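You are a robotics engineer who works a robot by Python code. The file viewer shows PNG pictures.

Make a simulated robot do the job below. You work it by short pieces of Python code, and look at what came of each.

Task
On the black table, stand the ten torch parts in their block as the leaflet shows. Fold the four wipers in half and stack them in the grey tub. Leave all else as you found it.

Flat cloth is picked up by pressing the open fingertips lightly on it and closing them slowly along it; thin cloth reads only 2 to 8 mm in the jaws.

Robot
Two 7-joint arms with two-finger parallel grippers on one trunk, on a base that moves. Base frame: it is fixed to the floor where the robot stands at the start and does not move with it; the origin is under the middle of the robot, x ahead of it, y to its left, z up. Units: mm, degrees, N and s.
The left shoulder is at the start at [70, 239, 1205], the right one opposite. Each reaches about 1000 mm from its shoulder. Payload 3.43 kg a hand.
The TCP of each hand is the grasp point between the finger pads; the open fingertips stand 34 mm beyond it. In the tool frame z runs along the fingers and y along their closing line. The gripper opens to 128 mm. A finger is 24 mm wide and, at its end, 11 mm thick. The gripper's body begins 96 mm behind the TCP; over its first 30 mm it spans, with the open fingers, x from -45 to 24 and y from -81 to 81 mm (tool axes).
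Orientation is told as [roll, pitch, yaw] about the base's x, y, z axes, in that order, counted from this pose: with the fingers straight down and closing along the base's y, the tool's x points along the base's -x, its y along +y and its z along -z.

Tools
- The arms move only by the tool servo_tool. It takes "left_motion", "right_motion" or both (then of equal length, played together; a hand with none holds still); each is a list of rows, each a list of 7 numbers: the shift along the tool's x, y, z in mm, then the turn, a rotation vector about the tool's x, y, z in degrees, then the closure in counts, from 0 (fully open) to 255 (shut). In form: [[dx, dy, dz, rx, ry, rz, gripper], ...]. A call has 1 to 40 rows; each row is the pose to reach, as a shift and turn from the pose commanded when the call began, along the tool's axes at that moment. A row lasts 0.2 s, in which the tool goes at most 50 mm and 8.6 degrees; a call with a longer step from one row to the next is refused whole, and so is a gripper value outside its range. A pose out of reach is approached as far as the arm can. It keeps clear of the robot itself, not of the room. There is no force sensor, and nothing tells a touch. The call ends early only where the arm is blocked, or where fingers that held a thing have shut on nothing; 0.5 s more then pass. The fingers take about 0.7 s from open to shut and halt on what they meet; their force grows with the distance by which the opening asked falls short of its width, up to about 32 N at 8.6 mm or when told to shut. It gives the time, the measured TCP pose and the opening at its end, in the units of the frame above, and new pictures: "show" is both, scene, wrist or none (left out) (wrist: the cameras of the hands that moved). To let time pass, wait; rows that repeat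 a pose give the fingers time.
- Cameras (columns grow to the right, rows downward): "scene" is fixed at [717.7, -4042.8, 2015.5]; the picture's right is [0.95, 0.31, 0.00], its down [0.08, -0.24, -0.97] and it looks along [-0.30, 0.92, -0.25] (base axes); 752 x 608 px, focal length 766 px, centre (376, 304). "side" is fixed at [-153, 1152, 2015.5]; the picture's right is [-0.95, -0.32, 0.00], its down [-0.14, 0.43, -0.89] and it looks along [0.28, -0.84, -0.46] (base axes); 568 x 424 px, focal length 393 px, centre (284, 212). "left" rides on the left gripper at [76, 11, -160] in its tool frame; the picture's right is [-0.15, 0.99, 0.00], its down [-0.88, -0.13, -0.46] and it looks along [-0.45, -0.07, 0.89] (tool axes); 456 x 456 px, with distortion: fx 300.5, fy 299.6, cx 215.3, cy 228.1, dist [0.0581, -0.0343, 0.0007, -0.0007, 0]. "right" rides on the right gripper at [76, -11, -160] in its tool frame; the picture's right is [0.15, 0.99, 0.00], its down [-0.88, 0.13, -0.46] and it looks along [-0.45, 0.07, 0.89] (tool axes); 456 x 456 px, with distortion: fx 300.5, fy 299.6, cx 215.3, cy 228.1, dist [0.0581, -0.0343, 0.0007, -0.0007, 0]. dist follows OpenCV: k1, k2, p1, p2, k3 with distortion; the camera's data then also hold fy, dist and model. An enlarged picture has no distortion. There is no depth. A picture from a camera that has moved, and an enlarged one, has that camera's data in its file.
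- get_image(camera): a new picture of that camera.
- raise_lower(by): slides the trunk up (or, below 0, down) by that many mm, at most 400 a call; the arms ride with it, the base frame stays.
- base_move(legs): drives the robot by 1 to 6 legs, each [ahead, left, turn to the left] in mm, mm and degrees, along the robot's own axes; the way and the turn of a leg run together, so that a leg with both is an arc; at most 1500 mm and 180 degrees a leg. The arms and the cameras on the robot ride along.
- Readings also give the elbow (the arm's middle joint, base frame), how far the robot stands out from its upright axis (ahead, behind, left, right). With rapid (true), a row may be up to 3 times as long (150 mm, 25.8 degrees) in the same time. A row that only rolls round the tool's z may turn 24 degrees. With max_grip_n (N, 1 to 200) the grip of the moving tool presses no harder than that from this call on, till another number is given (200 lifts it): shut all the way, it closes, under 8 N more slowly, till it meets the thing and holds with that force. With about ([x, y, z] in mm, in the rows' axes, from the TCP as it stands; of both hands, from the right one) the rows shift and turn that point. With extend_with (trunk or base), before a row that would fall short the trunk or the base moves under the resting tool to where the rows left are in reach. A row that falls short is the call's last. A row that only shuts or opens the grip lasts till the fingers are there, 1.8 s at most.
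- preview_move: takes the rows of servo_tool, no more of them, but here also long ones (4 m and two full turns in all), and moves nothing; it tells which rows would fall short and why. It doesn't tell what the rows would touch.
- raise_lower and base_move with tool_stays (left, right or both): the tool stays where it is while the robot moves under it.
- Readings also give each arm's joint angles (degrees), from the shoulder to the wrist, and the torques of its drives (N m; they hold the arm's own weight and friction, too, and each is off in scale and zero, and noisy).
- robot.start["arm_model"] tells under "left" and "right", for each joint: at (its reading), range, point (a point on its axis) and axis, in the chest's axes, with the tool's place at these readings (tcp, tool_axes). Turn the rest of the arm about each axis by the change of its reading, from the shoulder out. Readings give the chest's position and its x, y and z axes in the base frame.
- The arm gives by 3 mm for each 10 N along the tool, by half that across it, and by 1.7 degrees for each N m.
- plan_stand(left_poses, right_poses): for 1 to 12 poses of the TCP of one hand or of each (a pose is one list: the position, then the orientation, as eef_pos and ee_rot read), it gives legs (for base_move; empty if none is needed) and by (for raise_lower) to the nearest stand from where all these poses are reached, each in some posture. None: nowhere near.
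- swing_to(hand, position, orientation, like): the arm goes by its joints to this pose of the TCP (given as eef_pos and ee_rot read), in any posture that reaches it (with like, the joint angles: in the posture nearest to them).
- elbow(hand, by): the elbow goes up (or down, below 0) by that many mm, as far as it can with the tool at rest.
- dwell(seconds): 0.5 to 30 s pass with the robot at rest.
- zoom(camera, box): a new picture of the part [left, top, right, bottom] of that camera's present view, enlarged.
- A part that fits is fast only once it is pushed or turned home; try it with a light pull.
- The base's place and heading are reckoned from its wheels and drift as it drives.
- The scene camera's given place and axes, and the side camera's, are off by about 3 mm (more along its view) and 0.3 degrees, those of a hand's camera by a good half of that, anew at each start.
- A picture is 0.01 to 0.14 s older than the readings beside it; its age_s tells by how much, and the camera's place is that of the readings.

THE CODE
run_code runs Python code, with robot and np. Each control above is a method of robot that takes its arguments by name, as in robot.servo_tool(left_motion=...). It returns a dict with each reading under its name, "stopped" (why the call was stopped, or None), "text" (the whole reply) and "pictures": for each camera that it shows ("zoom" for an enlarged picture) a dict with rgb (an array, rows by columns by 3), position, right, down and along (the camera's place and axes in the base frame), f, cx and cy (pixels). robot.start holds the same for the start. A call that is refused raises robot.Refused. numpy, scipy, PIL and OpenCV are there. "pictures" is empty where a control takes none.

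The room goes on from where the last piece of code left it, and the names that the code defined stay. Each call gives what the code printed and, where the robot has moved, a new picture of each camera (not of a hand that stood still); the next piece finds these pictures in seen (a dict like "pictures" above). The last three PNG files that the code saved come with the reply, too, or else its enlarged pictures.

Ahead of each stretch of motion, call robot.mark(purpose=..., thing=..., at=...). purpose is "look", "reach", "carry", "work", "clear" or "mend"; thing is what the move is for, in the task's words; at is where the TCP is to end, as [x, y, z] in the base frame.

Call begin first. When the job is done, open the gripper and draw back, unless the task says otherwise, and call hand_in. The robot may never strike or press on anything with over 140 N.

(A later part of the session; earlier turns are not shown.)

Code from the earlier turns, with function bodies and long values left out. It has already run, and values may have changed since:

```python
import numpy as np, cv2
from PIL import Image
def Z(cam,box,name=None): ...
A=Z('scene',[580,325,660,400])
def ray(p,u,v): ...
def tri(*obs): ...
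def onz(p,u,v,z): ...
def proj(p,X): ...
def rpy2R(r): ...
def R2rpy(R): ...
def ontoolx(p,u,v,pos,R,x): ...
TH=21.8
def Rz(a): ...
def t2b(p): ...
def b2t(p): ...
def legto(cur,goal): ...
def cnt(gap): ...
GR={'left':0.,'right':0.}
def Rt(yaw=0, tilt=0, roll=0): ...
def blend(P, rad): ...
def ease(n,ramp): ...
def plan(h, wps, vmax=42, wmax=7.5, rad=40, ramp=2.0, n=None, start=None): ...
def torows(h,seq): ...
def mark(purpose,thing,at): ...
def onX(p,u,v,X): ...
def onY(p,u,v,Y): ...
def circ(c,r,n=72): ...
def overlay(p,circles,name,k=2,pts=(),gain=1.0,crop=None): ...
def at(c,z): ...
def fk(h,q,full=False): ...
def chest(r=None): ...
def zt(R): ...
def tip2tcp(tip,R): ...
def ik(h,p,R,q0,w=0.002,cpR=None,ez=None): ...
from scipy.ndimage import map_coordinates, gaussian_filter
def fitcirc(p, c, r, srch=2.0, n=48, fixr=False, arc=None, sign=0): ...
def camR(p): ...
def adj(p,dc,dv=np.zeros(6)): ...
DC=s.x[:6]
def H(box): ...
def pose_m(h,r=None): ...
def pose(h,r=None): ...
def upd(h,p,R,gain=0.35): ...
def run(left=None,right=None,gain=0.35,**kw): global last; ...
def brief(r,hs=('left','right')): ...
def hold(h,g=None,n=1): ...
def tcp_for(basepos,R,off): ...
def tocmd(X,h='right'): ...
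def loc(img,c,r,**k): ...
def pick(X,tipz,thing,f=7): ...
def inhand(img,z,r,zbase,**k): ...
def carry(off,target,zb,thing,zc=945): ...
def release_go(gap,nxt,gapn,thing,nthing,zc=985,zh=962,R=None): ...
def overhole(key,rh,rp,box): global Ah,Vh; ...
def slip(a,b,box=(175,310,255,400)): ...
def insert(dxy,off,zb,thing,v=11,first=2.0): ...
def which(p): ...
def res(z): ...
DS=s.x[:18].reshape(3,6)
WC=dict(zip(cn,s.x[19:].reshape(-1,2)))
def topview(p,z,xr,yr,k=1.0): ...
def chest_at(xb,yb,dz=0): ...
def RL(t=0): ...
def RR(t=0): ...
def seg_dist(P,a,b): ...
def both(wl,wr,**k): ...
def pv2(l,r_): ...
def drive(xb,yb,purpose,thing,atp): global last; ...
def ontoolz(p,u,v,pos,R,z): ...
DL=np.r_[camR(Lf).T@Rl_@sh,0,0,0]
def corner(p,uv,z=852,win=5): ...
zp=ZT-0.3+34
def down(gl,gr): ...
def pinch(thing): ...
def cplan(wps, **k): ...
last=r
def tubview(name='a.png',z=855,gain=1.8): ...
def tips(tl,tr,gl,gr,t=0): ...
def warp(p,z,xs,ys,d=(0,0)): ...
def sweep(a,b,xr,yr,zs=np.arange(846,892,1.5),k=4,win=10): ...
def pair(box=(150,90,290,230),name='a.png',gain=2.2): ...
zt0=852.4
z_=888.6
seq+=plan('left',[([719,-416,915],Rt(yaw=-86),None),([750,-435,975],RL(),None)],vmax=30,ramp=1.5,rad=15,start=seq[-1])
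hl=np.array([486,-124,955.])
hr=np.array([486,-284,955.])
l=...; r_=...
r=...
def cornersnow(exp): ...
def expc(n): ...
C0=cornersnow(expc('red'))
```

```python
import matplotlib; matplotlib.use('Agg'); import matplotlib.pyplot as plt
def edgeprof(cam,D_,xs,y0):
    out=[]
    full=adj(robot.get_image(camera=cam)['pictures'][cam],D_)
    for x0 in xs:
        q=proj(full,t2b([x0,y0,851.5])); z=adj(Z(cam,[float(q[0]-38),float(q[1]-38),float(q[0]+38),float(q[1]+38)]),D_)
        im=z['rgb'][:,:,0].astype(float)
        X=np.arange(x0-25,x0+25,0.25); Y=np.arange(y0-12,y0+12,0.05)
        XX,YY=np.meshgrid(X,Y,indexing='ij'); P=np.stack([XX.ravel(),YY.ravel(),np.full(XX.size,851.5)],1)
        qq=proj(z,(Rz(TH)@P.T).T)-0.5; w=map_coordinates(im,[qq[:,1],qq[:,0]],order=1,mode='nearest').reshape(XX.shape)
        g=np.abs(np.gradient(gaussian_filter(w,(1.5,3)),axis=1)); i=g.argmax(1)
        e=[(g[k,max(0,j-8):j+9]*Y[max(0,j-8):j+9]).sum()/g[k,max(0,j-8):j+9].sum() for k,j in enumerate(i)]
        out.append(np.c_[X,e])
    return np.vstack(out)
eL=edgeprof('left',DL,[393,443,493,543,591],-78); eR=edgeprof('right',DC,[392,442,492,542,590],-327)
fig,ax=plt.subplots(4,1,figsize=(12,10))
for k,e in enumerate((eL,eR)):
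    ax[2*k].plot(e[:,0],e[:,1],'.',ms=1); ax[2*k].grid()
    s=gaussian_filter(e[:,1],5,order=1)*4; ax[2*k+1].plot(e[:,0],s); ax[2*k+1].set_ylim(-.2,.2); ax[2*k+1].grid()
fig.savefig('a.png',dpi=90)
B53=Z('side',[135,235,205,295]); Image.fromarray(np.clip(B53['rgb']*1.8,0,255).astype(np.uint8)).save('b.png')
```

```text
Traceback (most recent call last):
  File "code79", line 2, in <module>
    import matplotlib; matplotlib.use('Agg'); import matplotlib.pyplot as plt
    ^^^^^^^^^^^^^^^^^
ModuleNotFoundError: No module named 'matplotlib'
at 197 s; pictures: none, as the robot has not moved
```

```python
def edgeprof(cam,D_,xs,y0):
    out=[]
    full=adj(robot.get_image(camera=cam)['pictures'][cam],D_)
    for x0 in xs:
        q=proj(full,t2b([x0,y0,851.5])); z=adj(Z(cam,[float(q[0]-40),float(q[1]-40),float(q[0]+40),float(q[1]+40)]),D_)
        im=z['rgb'][:,:,0].astype(float)
        X=np.arange(x0-25,x0+25,0.25); Y=np.arange(y0-12,y0+12,0.05)
        XX,YY=np.meshgrid(X,Y,indexing='ij'); P=np.stack([XX.ravel(),YY.ravel(),np.full(XX.size,851.5)],1)
        qq=proj(z,(Rz(TH)@P.T).T)-0.5; w=map_coordinates(im,[qq[:,1],qq[:,0]],order=1,mode='nearest').reshape(XX.shape)
        g=np.abs(np.gradient(gaussian_filter(w,(1.5,3)),axis=1)); i=g.argmax(1)
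        e=[(g[k,max(0,j-8):j+9]*Y[max(0,j-8):j+9]).sum()/g[k,max(0,j-8):j+9].sum() for k,j in enumerate(i)]
        out.append(np.c_[X,e])
    return np.vstack(out)
eL=edgeprof('left',DL,[393,443,493,543,593],-78); eR=edgeprof('right',DC,[391,441,491,541,591],-327)
im=np.full((800,1100,3),255,np.uint8)
for x in range(370,621,10): cv2.line(im,((x-360)*4,0),((x-360)*4,800),(230,230,230),1); cv2.putText(im,str(x),((x-360)*4-12,10),0,0.33,(0,0,0),1)
for k,e in enumerate((eL,eR)):
    s=gaussian_filter(e[:,1],4,order=1)*4
    for vals,y0,sc,col in ((e[:,1]-e[:,1].mean(),100+400*k,14,(0,0,255)),(s,300+400*k,600,(255,0,0))):
        cv2.polylines(im,[np.c_[(e[:,0]-360)*4,y0-np.clip(vals*sc,-110,110)].astype(np.int32)],False,col,1)
Image.fromarray(im).save('a.png')
B53=Z('side',[135,235,205,295]); Image.fromarray(np.clip(B53['rgb']*1.8,0,255).astype(np.uint8)).save('b.png')
```

```text
at 197 s; pictures: a.png, b.png
```

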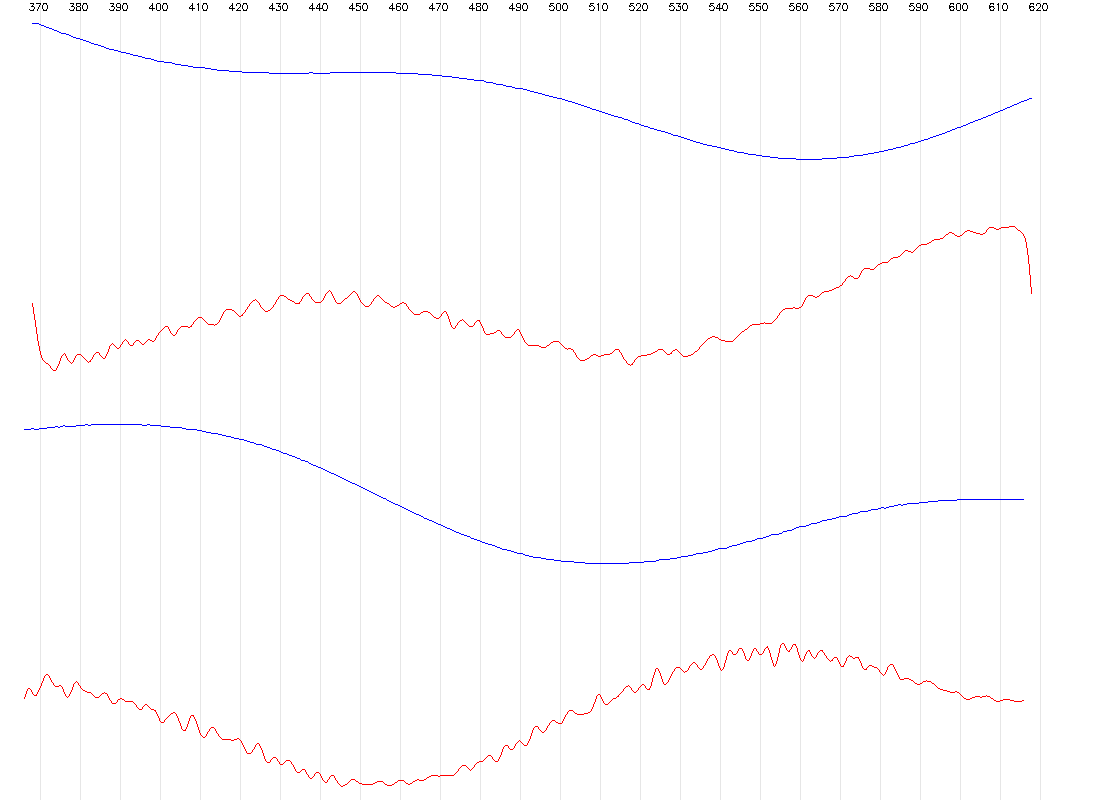

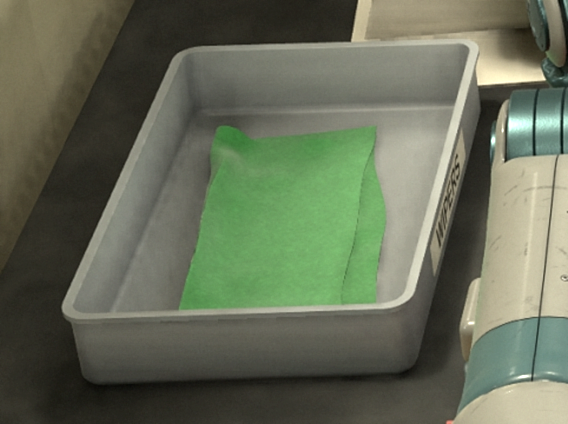

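```python
def down(gl,gr,gap=58):
    l,r_=both([(at(gl,zp+10),RL(),cnt(gap))],[(at(gr,zp+10),RR(),cnt(gap))],vmax=30,ramp=1.5)
    for dz in (4,0):
        l.append((t2b(gl+[0,0,dz]),RL(),cnt(gap))); r_.append((t2b(gr+[0,0,dz]),RR(),cnt(gap)))
    return l,r_
def pinch(thing):
    mark('work',thing,(b2t(pose('left')[0])+b2t(pose('right')[0]))/2)
    gs=[cnt(g) for g in (47,36,25,14,0)]
    l=[hold('left',g)[0] for g in gs]; r_=[hold('right',g)[0] for g in gs]
    return run(left=l,right=r_,gain=0.0)
cm=np.mean(list(C0.values()),0); print(cm)
gl=np.array([cm[0]-7,cm[1]-3+80,zp]); gr=np.array([cm[0]-7,cm[1]-3-80,zp])
l,r_=down(gl,gr)
if pv2(l,r_):
    mark('reach','red wiper',(gl+gr)/2)
    r=run(left=l,right=r_,gain=0.0,show='none')
    r=pinch('red wiper')
    def ridgeview(cx,cy):
        R_=adj(last['pictures']['right'] if 'right' in last['pictures'] else robot.get_image(camera='right')['pictures']['right'],DC)
        L_=adj(last['pictures']['left'] if 'left' in last['pictures'] else robot.get_image(camera='left')['pictures']['left'],DL)
        x0=int(cx); y0=int(cy)
        Image.fromarray(np.clip(np.hstack([topview(L_,851.5,(x0-140,x0+140),(y0,y0+160),2.5),topview(R_,851.5,(x0-140,x0+140),(y0-160,y0),2.5)])*1.5,0,255).astype(np.uint8)).save('b.png')
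        pair((140,100,300,260),gain=1.6)
    ridgeview(*cm)
```

```text
[ 492.1 -201.1]
6 every row is in reach
t=198.8 stopped=None
 left T[ 485.2 -125.   885.6] rpy[  0.1  -0.2 -90. ] gap 58.3 q[ 75.  57. -90. 142.  74. -89.  -4.]
 right T[ 485.2 -283.9  885.5] rpy[ 0.   0.2 89.9] gap 57.2 q[ 109.   -6. -122.  117.   93.  -52.   27.]
t=205.9 stopped=None
 left T[ 484.3 -125.4  885.5] rpy[ -0.1   0.  -90.2] gap 4.3 q[ 75.  56. -90. 142.  75. -89.  -4.]
 right T[ 484.5 -283.5  885.5] rpy[ 0.1  0.3 89.8] gap 6.5 q[ 109.   -6. -122.  117.   93.  -52.   27.]
at 206 s; pictures: scene, right, left, side, b.png, a.png
```

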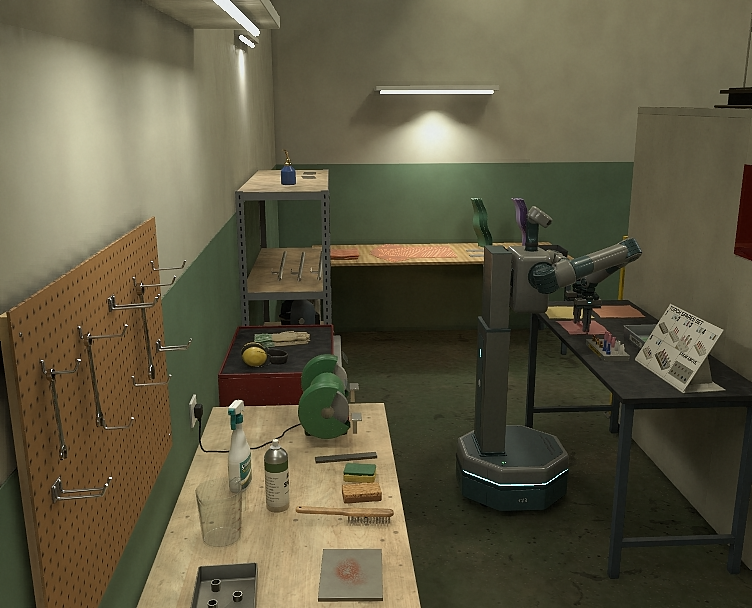

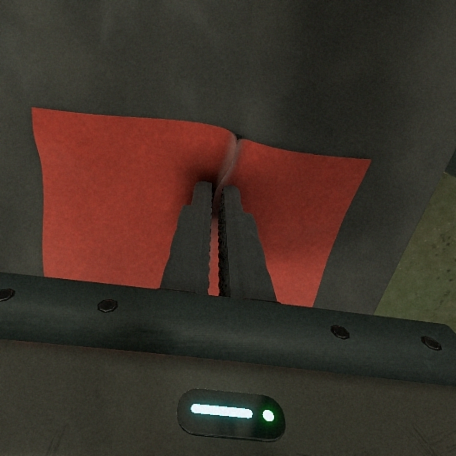

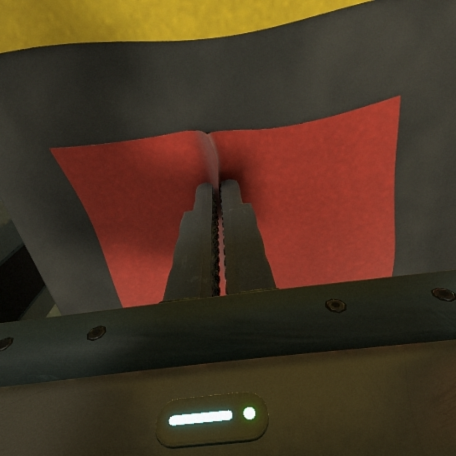

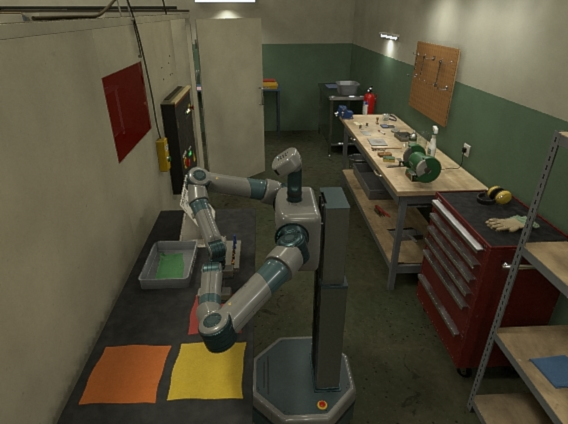

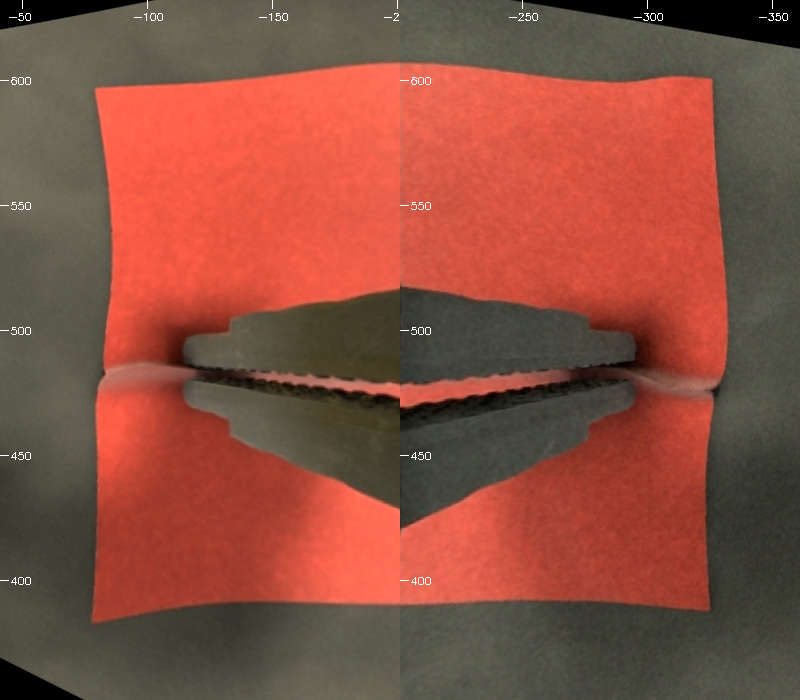

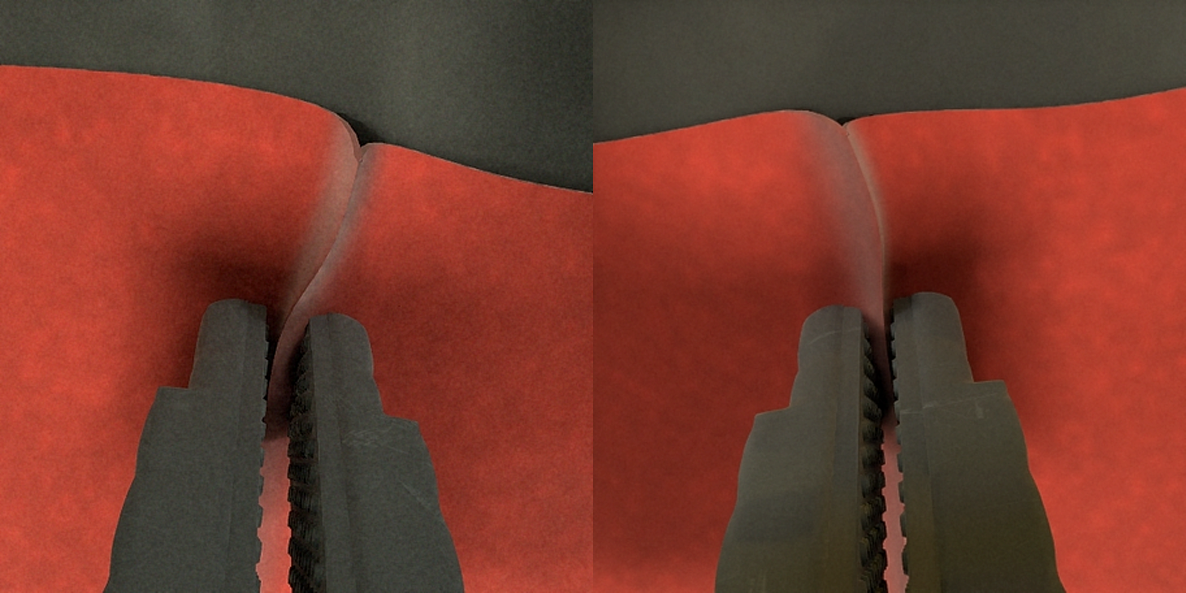

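```python
c0=(gl+gr)/2
l,r_=cplan([([c0[0]+8,c0[1],975],0,None),([640,-265,1045],0,None)],vmax=32,rad=60)
if pv2(l,r_):
    mark('carry','red wiper',[640,-265,1079])
    r=run(left=l,right=r_,gain=0.3); print(b2t(r['right_elbow']))
def hangview(c):
    q=proj(adj(A,DS[0]),t2b([c[0],c[1],c[2]-55])); u=376+766*(q[0]-A['cx'])/A['f']; v=304+766*(q[1]-A['cy'])/A['f']
    S=Z('scene',[u-25,v-22,u+25,v+22]); Image.fromarray(np.clip(S['rgb']*1.8,0,255).astype(np.uint8)).save('b.png')
    a,b=pair((150,80,290,220),gain=1.7); return adj(S,DS[0]),a,b
S54,a54,b54=hangview([640,-265,1045])
```

```text
11 every row is in reach
t=208.7 stopped=None
 left T[ 640.5 -185.3 1079.2] rpy[ -0.1  -0.1 -90.2] gap 2.2 q[  95.   41.  -79.  113.   99. -101.  -16.]
 right T[ 640.  -344.5 1078.5] rpy[ 0.1 -0.2 89.8] gap 2.2 q[ 118.   11. -110.  100.  116.  -73.  -10.]
[ 548.9 -663.3 1401. ]
at 209 s; pictures: scene, right, left, side, b.png, a.png
```

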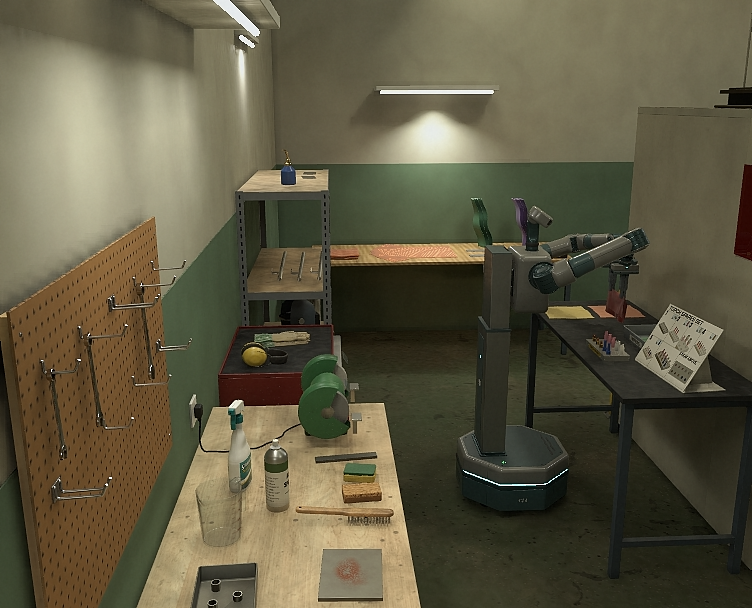

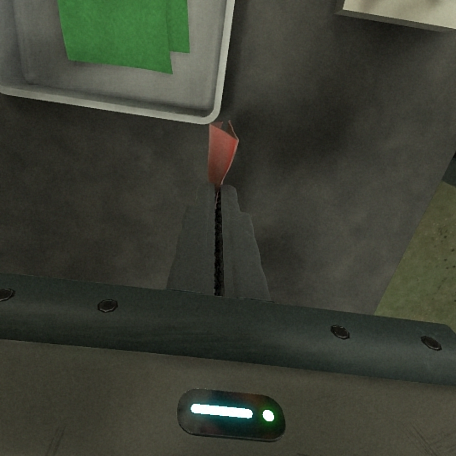

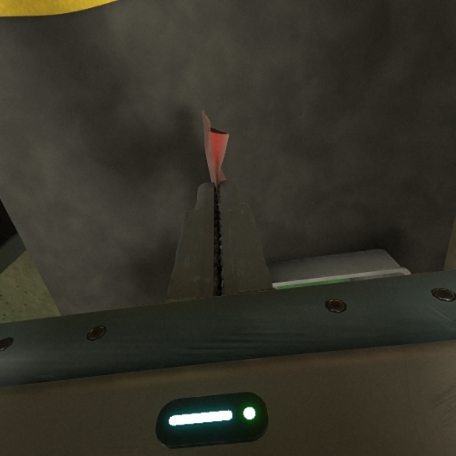

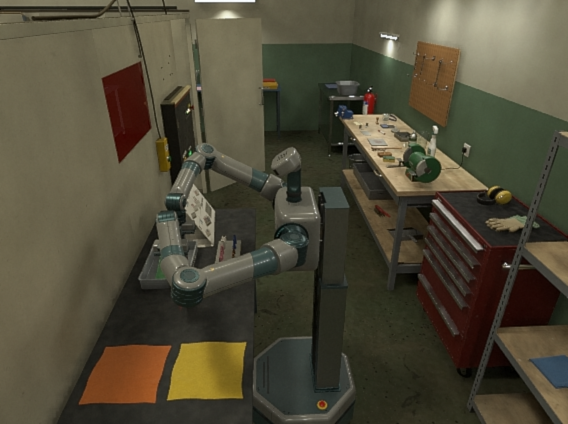

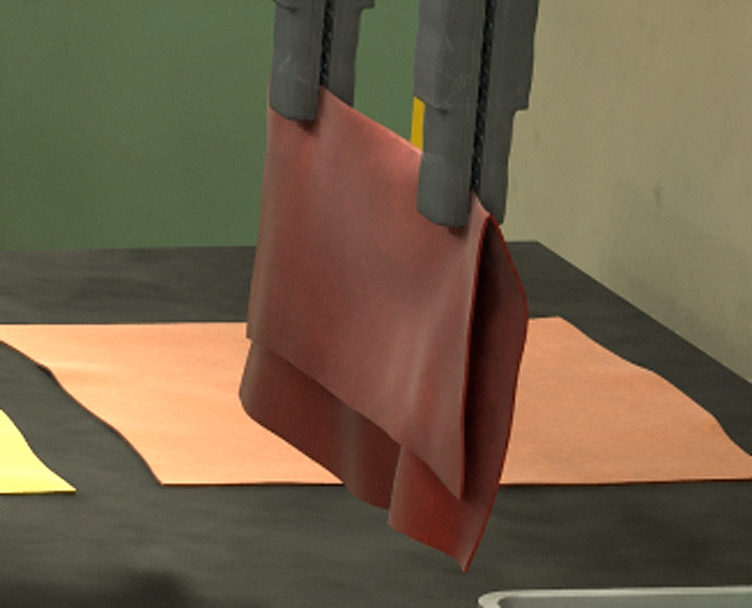

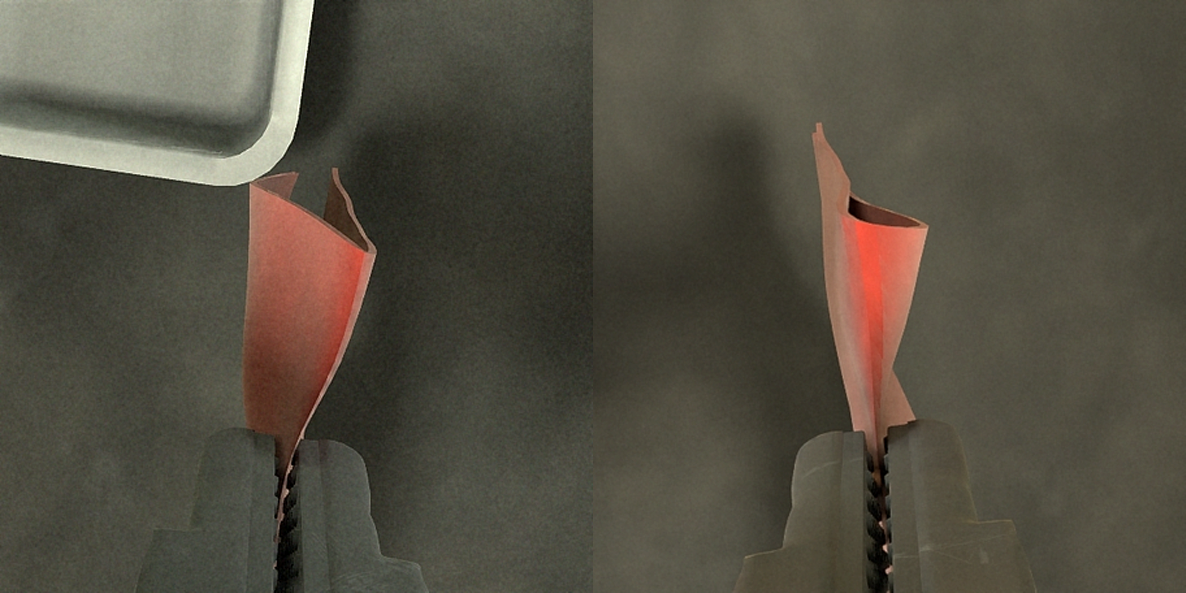

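```python
for nm,o in dict(nearL=[(S54,247,337),(b54,(819-593)/1.3,124/1.3)],farL=[(S54,240,400),(b54,(815-593)/1.3,133/1.3)],nearR=[(S54,462,498),(a54,335/1.3,169/1.3)],farR=[(S54,465,571),(a54,296/1.3,173/1.3)]).items():
    X,e=tri(*o); print(nm,b2t(X)-[640,-265,1045],np.array(e))
Rg_=adj(seen['right'],DC)
print([b2t(onz(Rg_,*uv,857)) for uv in ((68,60),(172,73),(189,53))])
```

```text
nearL [  -4.4  126.1 -101.3] [2.2 2.2]
farL [  -6.8  122.  -125.6] [2.3 2.3]
nearR [  -7.5 -119.6  -96.8] [0.5 0.5]
farR [  -0.9 -113.4 -126.7] [1.3 1.3]
[array([ 812. , -408.7,  857. ]), array([ 698.9, -413.3,  857. ]), array([ 682. , -435.1,  857. ])]
at 209 s; pictures: none, as the robot has not moved
```

```python
def cplan2(wps,half=79.6,**k):
    # wps: (centre of the fingertips, tilt, yaw of the pair, grip)
    wl=[];wr=[]
    for c,t,y,g in wps:
        hd=Rz(y)@np.array([0,half,0]); Ra=Rz(y)@RL(t); Rb=Rz(y)@RR(t)
        wl.append((tip2tcp(np.array(c)+hd,Ra),Ra,g)); wr.append((tip2tcp(np.array(c)-hd,Rb),Rb,g))
    return both(wl,wr,**k)
def chain(first,wps,half=79.6,**k):
    wl=[];wr=[]
    for c,t,y,g in wps:
        hd=Rz(y)@np.array([0,half,0]); Ra=Rz(y)@RL(t); Rb=Rz(y)@RR(t)
        wl.append((tip2tcp(np.array(c)+hd,Ra),Ra,g)); wr.append((tip2tcp(np.array(c)-hd,Rb),Rb,g))
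    n=max(len(plan('left',wl,start=first[0][-1],**k)),len(plan('right',wr,start=first[1][-1],**k)))
    return plan('left',wl,start=first[0][-1],n=n,**k),plan('right',wr,start=first[1][-1],n=n,**k)
YC=-534; YW=4; x0=699; zs=857.5
s1=cplan2([([690,-440,1062],0,3,None),([x0,YC,1045],0,YW,None),([x0,YC,zs+140],0,YW,None)],vmax=38,rad=45)
s2=chain(s1,[([x0,YC,zs+124],0,YW,None),([x0+5,YC,zs+98],0,YW,None),([x0+52,YC,zs+46],0,YW,None),([x0+92,YC,zs+17],-4,YW,None)],vmax=20,rad=15)
for a,b in zip(*s1): print(b2t((a[0]+b[0])/2)-[0,0,34])
if pv2(s1[0]+s2[0],s1[1]+s2[1]):
    mark('carry','red wiper',[x0+92,YC,zs+51])
    r=run(left=s1[0],right=s1[1],gain=0.3,show='none'); print(b2t(r['right_elbow']))
    if r['right_elbow'][2]>1335:
        r=run(left=s2[0],right=s2[1],gain=0.3); print(b2t(r['right_elbow']))
        tubview(z=859,gain=1.5)
```

```text
[ 643.9 -278.3 1046.2]
[ 653.  -310.3 1049.4]
[ 662.9 -345.  1052.8]
[ 672.8 -379.7 1056.1]
[ 682.4 -414.5 1059. ]
[ 689.7 -450.  1058.4]
[ 694.4 -485.6 1053.7]
[ 697.5 -518.7 1040.5]
[ 698.9 -533.4 1011.4]
[ 699.  -534.   997.5]
20 every row is in reach
t=214.2 stopped=None
 left T[ 694.1 -453.9 1031. ] rpy[ -0.1  -0.1 -85.8] gap 2.2 q[ 93.   5. -85.  85.  93. -95.  -6.]
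 right T[ 705.4 -612.7 1032.3] rpy[-0.1  0.2 94.1] gap 2.2 q[ 115.   40. -117.  102.  106.  -77.  -38.]
[ 487.7 -865.  1341. ]
t=217.0 stopped=None
 left T[ 788.1 -453.5  908.5] rpy[ -3.9   0.2 -86. ] gap 2.2 q[ 84.  -2. -90.  56.  88. -89. -28.]
 right T[ 799.2 -612.8  908.6] rpy[ 3.8  0.  94. ] gap 2.2 q[ 100.   30. -118.   77.  107.  -72.  -53.]
[ 550.8 -798.7 1258. ]
at 217 s; pictures: scene, right, left, side, a.png
```

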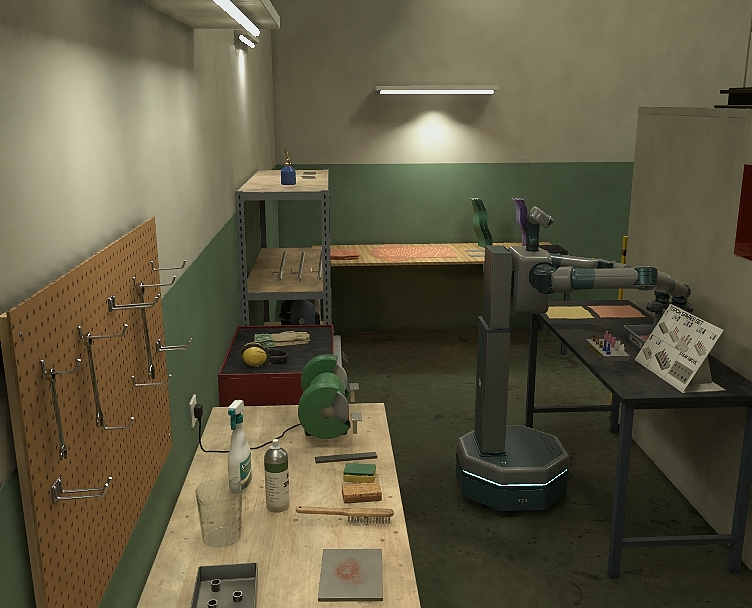

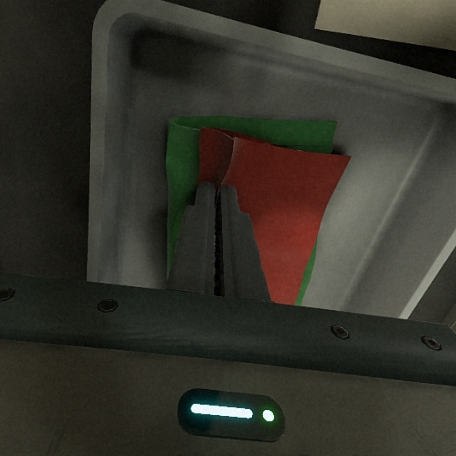

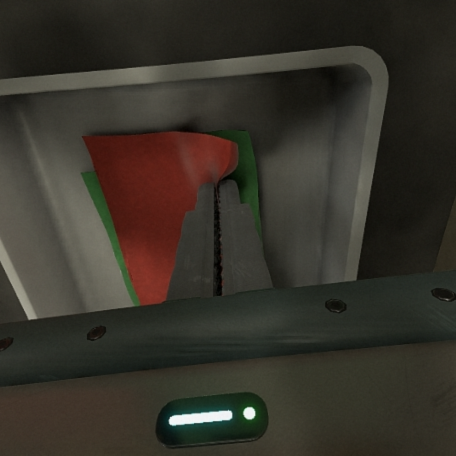

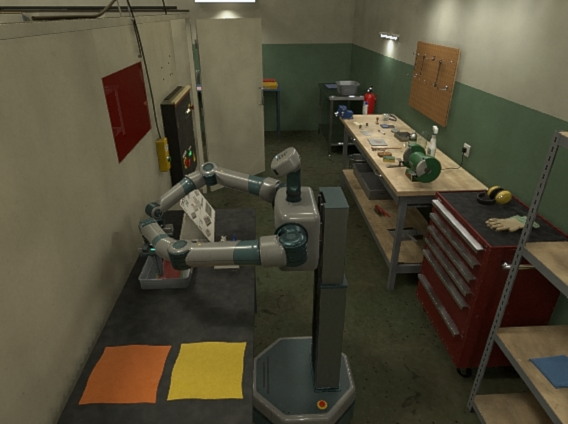

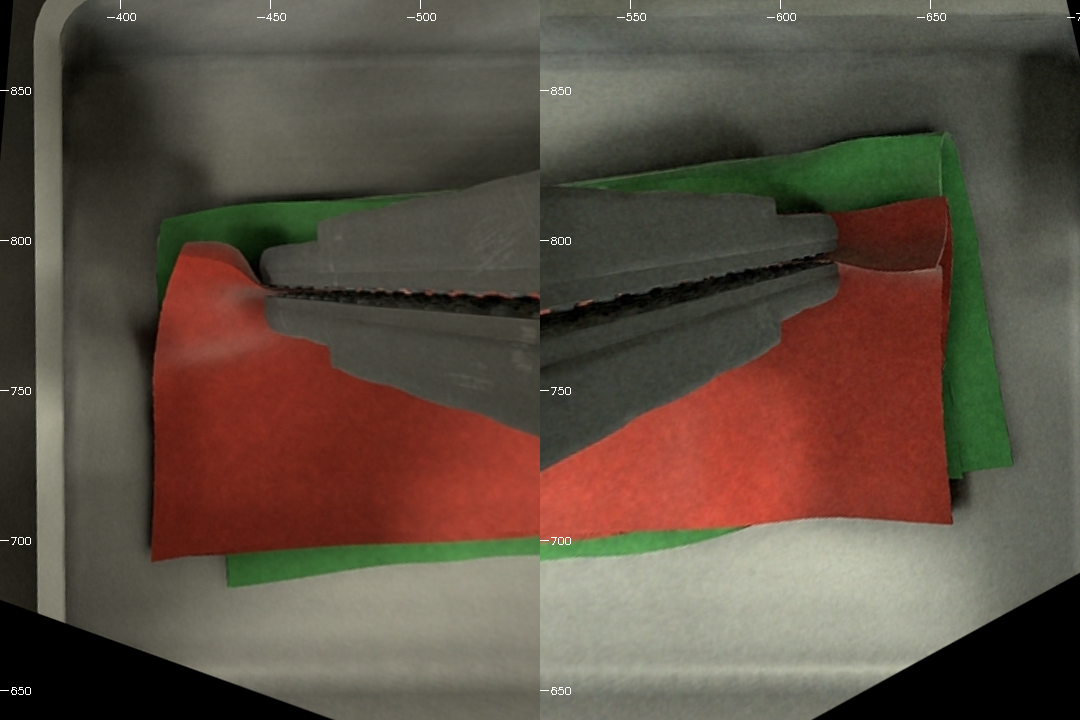

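```python
a=H([185,70,365,250]); b=adj(Z('left',[70,70,250,250]),DL)
ims=[np.clip(cv2.resize(x['rgb'],None,fx=1.5,fy=1.5,interpolation=cv2.INTER_CUBIC)*2.2,0,255).astype(np.uint8) for x in (a,b)]
Image.fromarray(np.hstack(ims)).save('a.png')
B55=Z('side',[135,240,200,295]); Image.fromarray(np.clip(B55['rgb']*2.0,0,255).astype(np.uint8)).save('b.png')
S55=Z('scene',[622,315,662,345]); Image.fromarray(np.clip(S55['rgb']*2.0,0,255).astype(np.uint8)).save('c.png')
R55=a; L55=b
```

```text
at 217 s; pictures: a.png, b.png, c.png
```

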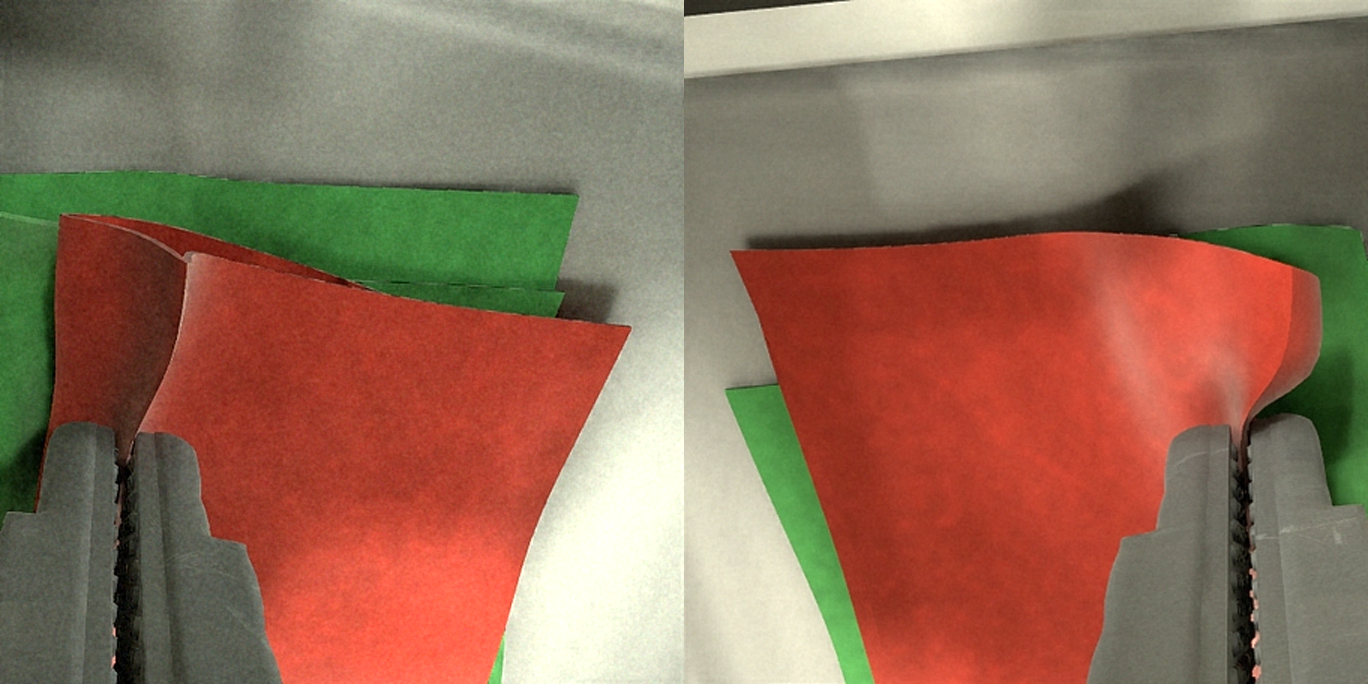

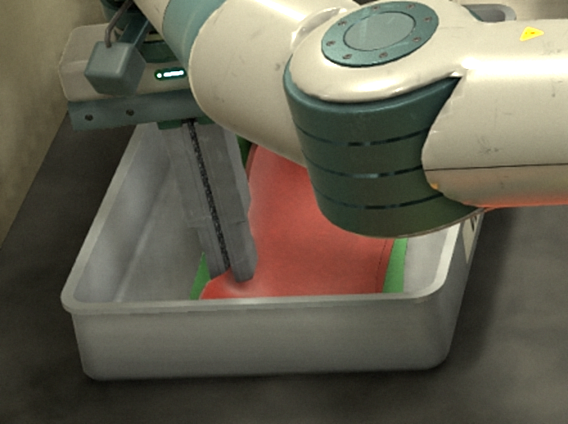

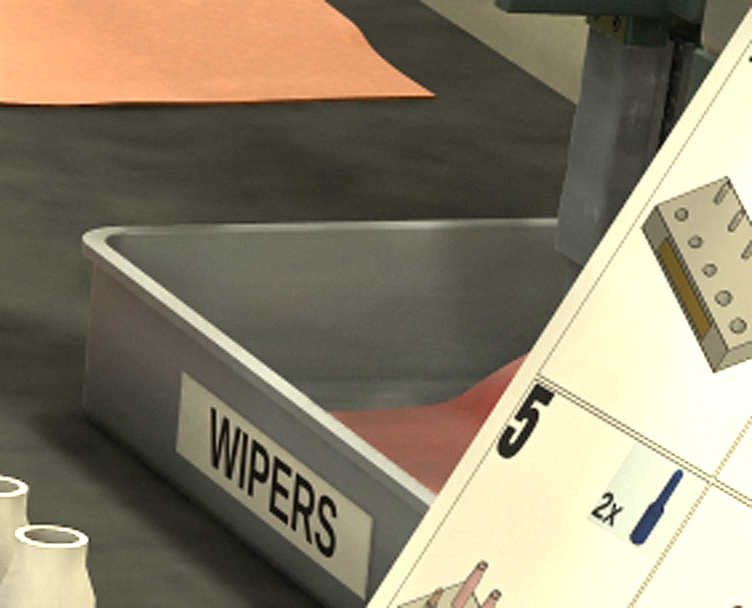

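```python
def letgo(xe,zs,thing,YC,YW,up=(770,965)):
    mark('clear',thing,[up[0],YC,up[1]+34])
    s0=([hold('left',cnt(20))[0]],[hold('right',cnt(20))[0]])
    s1=chain(s0,[([xe+20,YC,zs+16],-3,YW,None),([xe+17,YC,zs+45],0,YW,None),([up[0],YC+10,up[1]],0,0,None)],vmax=20,rad=8)
    run(left=s0[0],right=s0[1],gain=0.2,show='none')
    return run(left=s1[0],right=s1[1],gain=0.3)
r=letgo(x0+92,zs,'red wiper',YC,YW)
tubview(z=860,gain=1.5)
a,b=pair((120,60,310,250),name='b.png',gain=2.0)
B56=Z('side',[135,240,200,295]); Image.fromarray(np.clip(B56['rgb']*2.0,0,255).astype(np.uint8)).save('c.png')
```

```text
t=217.9 stopped=None
 left T[ 787.9 -453.8  908.2] rpy[ -3.9   0.2 -86. ] gap 20.2 q[ 84.  -2. -90.  56.  88. -89. -28.]
 right T[ 799.6 -613.7  908.7] rpy[ 3.9 -0.1 94. ] gap 20.2 q[ 100.   30. -118.   76.  107.  -72.  -53.]
t=220.2 stopped=None
 left T[ 770.5 -443.9  998.9] rpy[  0.    0.  -90.1] gap 20.2 q[ 91.   2. -87.  68.  90. -93. -24.]
 right T[ 770.6 -603.3  999. ] rpy[-0.2  0.1 90. ] gap 20.2 q[ 110.   34. -118.   89.  107.  -75.  -41.]
at 220 s; pictures: scene, right, left, side, a.png, b.png, c.png
```

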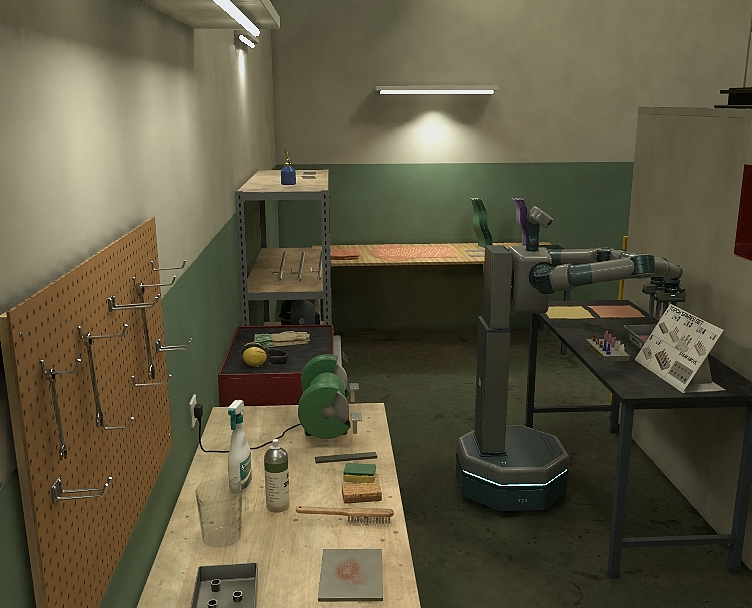

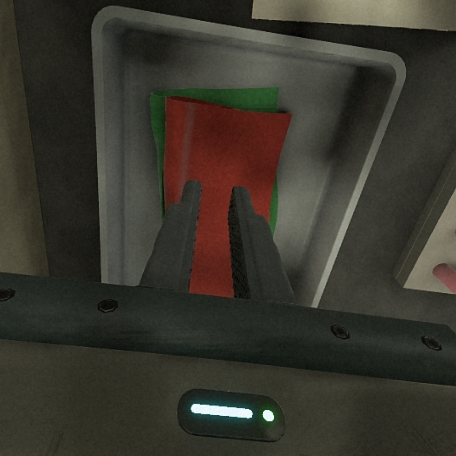

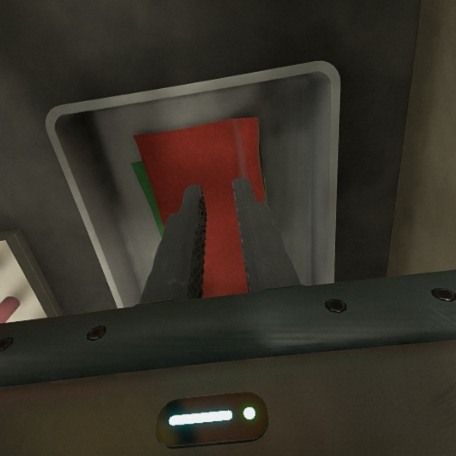

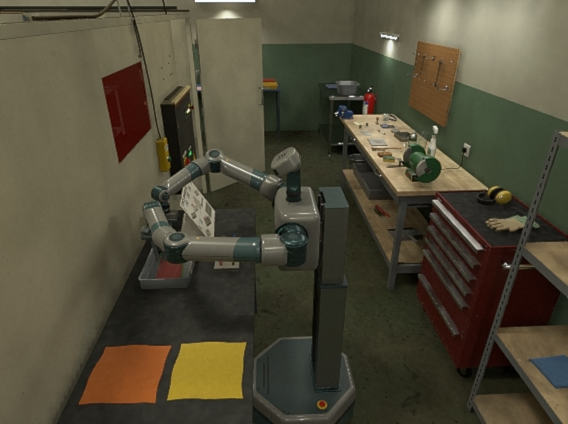

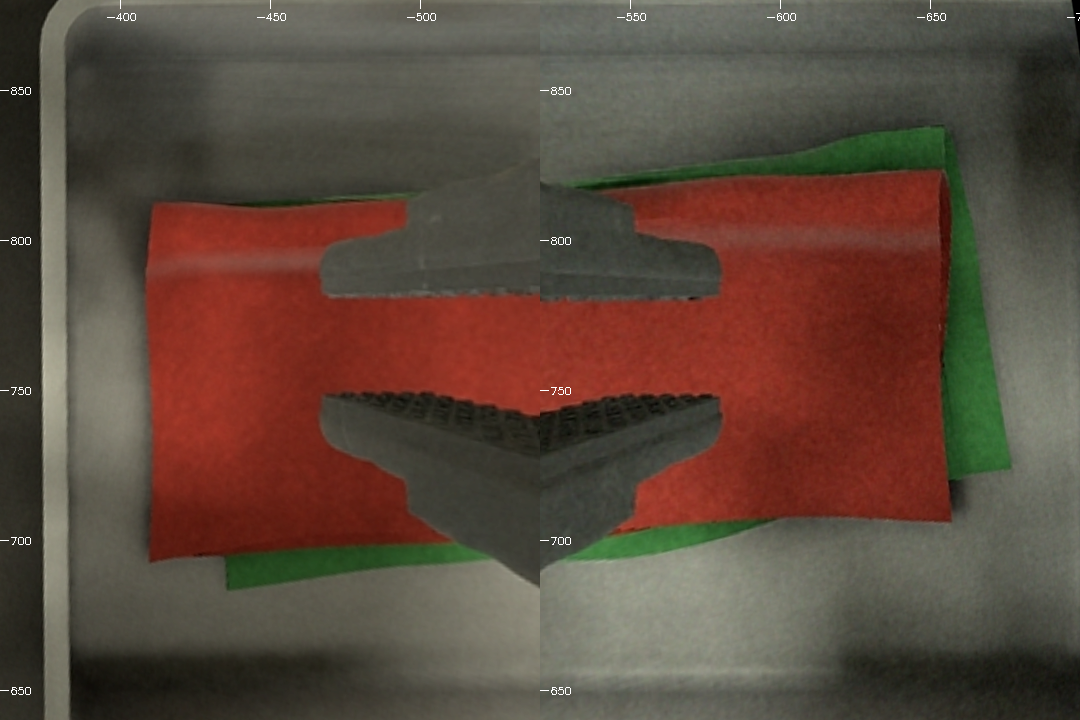

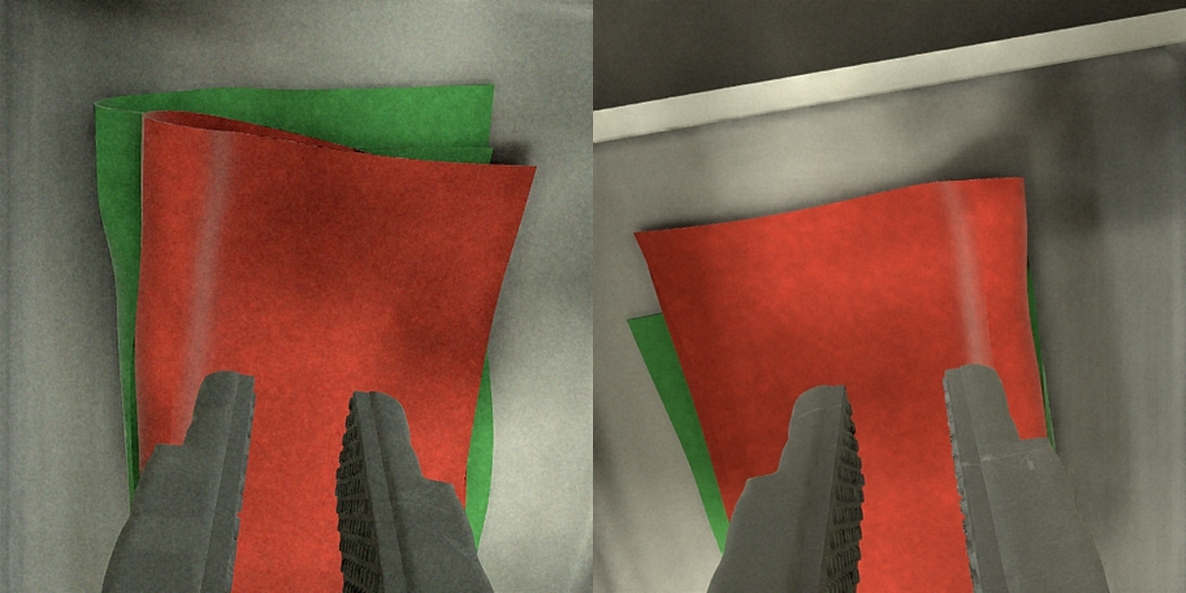

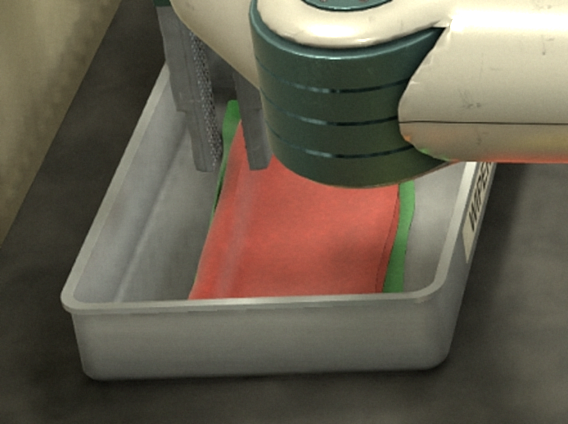

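```python
def toready(cx,thing,target):
    l,r_=cplan2([([cx+(0 if cx>700 else 110),-290 if cx>700 else -310,968],0,0,cnt(50)),([cx,-203,925],0,0,cnt(58))],half=80,vmax=42,rad=60)
    if not pv2(l,r_): return None
    mark('reach',thing,target)
    return run(left=l,right=r_,gain=0.4,show='none')
r=toready(773,'orange wiper',[773,97,959])
r=drive(101,-69,'reach','orange wiper',[773,97,959])
C1=cornersnow(expc('org'))
Image.fromarray(np.zeros((8,8,3),np.uint8)).save('a.png')
```

```text
10 every row is in reach
t=223.5 stopped=None
 left T[ 772.5 -123.1  958.7] rpy[  0.    0.1 -90.1] gap 57.2 q[ 88.  39. -88.  89.  88. -91. -40.]
 right T[ 772.7 -282.8  958.8] rpy[-0.1  0.2 90. ] gap 57.2 q[ 102.   -3. -113.   65.  111.  -74.  -27.]
[-1.0935397118865675, 300.12132835339634, 0.40000000000000213]
t=226.1 stopped=None
 left T[766.3 208.7 958.2] rpy[  0.    0.1 -89. ] gap 57.2 q[ 88.  39. -88.  89.  88. -91. -40.]
 right T[769.6  49.  958.8] rpy[-0.1  0.3 91.1] gap 57.2 q[ 102.   -3. -113.   65.  111.  -74.  -27.]
base [ 97.7 -50.6   0. ] 22.9 None
nL [658.5 231.5] expected [654.6 227.3] 
fL [909.7 225.6] expected [908.2 220.8] 
nR [655.3 -16.3] expected [652.3 -22. ] 
fR [906.8 -21.8] expected [903.9 -26.3]
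at 226 s; pictures: scene, right, left, side, a.png
```

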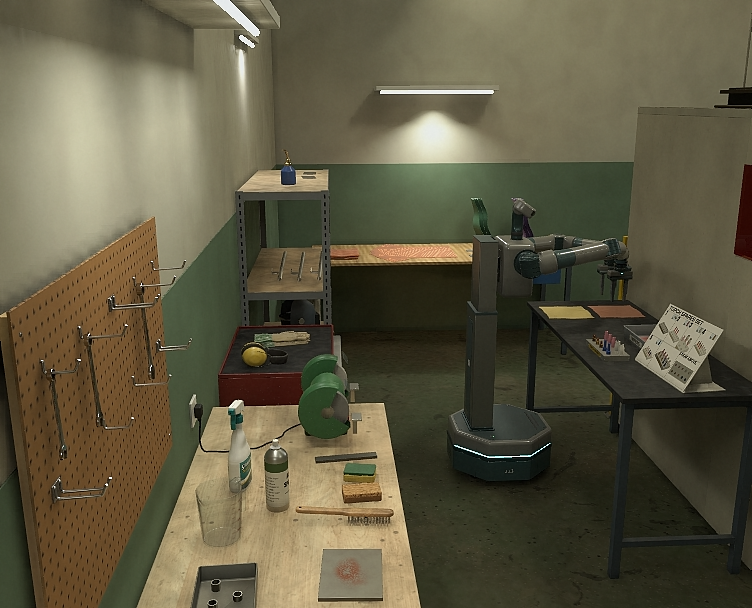

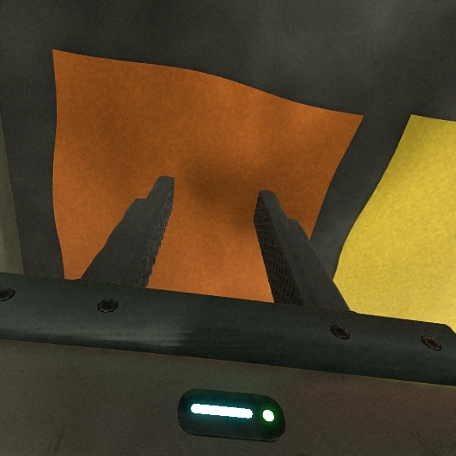

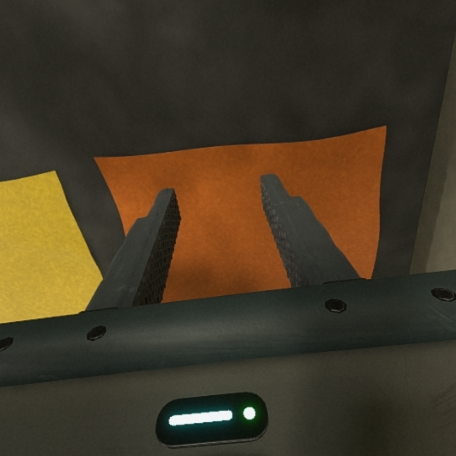

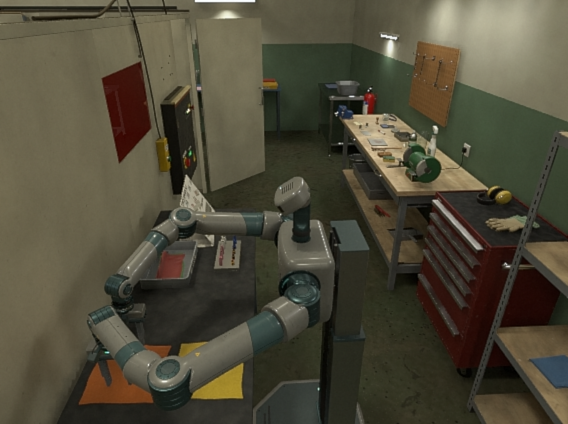

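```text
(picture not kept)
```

```python
def grab(Cc,thing,rot=0.0):
    global r,gl,gr
    cm=np.mean(list(Cc.values()),0); print(cm)
    gl=np.array([cm[0]-7.5+rot,cm[1]-3+80,zp]); gr=np.array([cm[0]-7.5-rot,cm[1]-3-80,zp])
    l,r_=down(gl,gr)
    if not pv2(l,r_): return
    mark('reach',thing,(gl+gr)/2)
    r=run(left=l,right=r_,gain=0.0,show='none')
    r=pinch(thing); ridgeview(*cm)
grab(C1,'orange wiper',0.6)
```

```text
[782.6 104.8]
6 every row is in reach
t=227.8 stopped=None
 left T[775.6 180.7 885.7] rpy[  0.1   0.  -89.9] gap 57.2 q[ 82.  35. -89.  85.  83. -85. -41.]
 right T[774.1  20.8 885.6] rpy[-0.1 -0.2 90.2] gap 57.2 q[  96.   -1. -117.   66.  107.  -68.  -27.]
t=230.2 stopped=None
 left T[775.6 180.3 885.7] rpy[  0.1  -0.1 -89.9] gap 2.2 q[ 82.  35. -89.  85.  83. -85. -41.]
 right T[774.2  21.2 885.6] rpy[ 0.1  0.1 89.9] gap 2.2 q[  96.   -1. -117.   66.  107.  -69.  -27.]
at 230 s; pictures: scene, right, left, side, b.png, a.png
```

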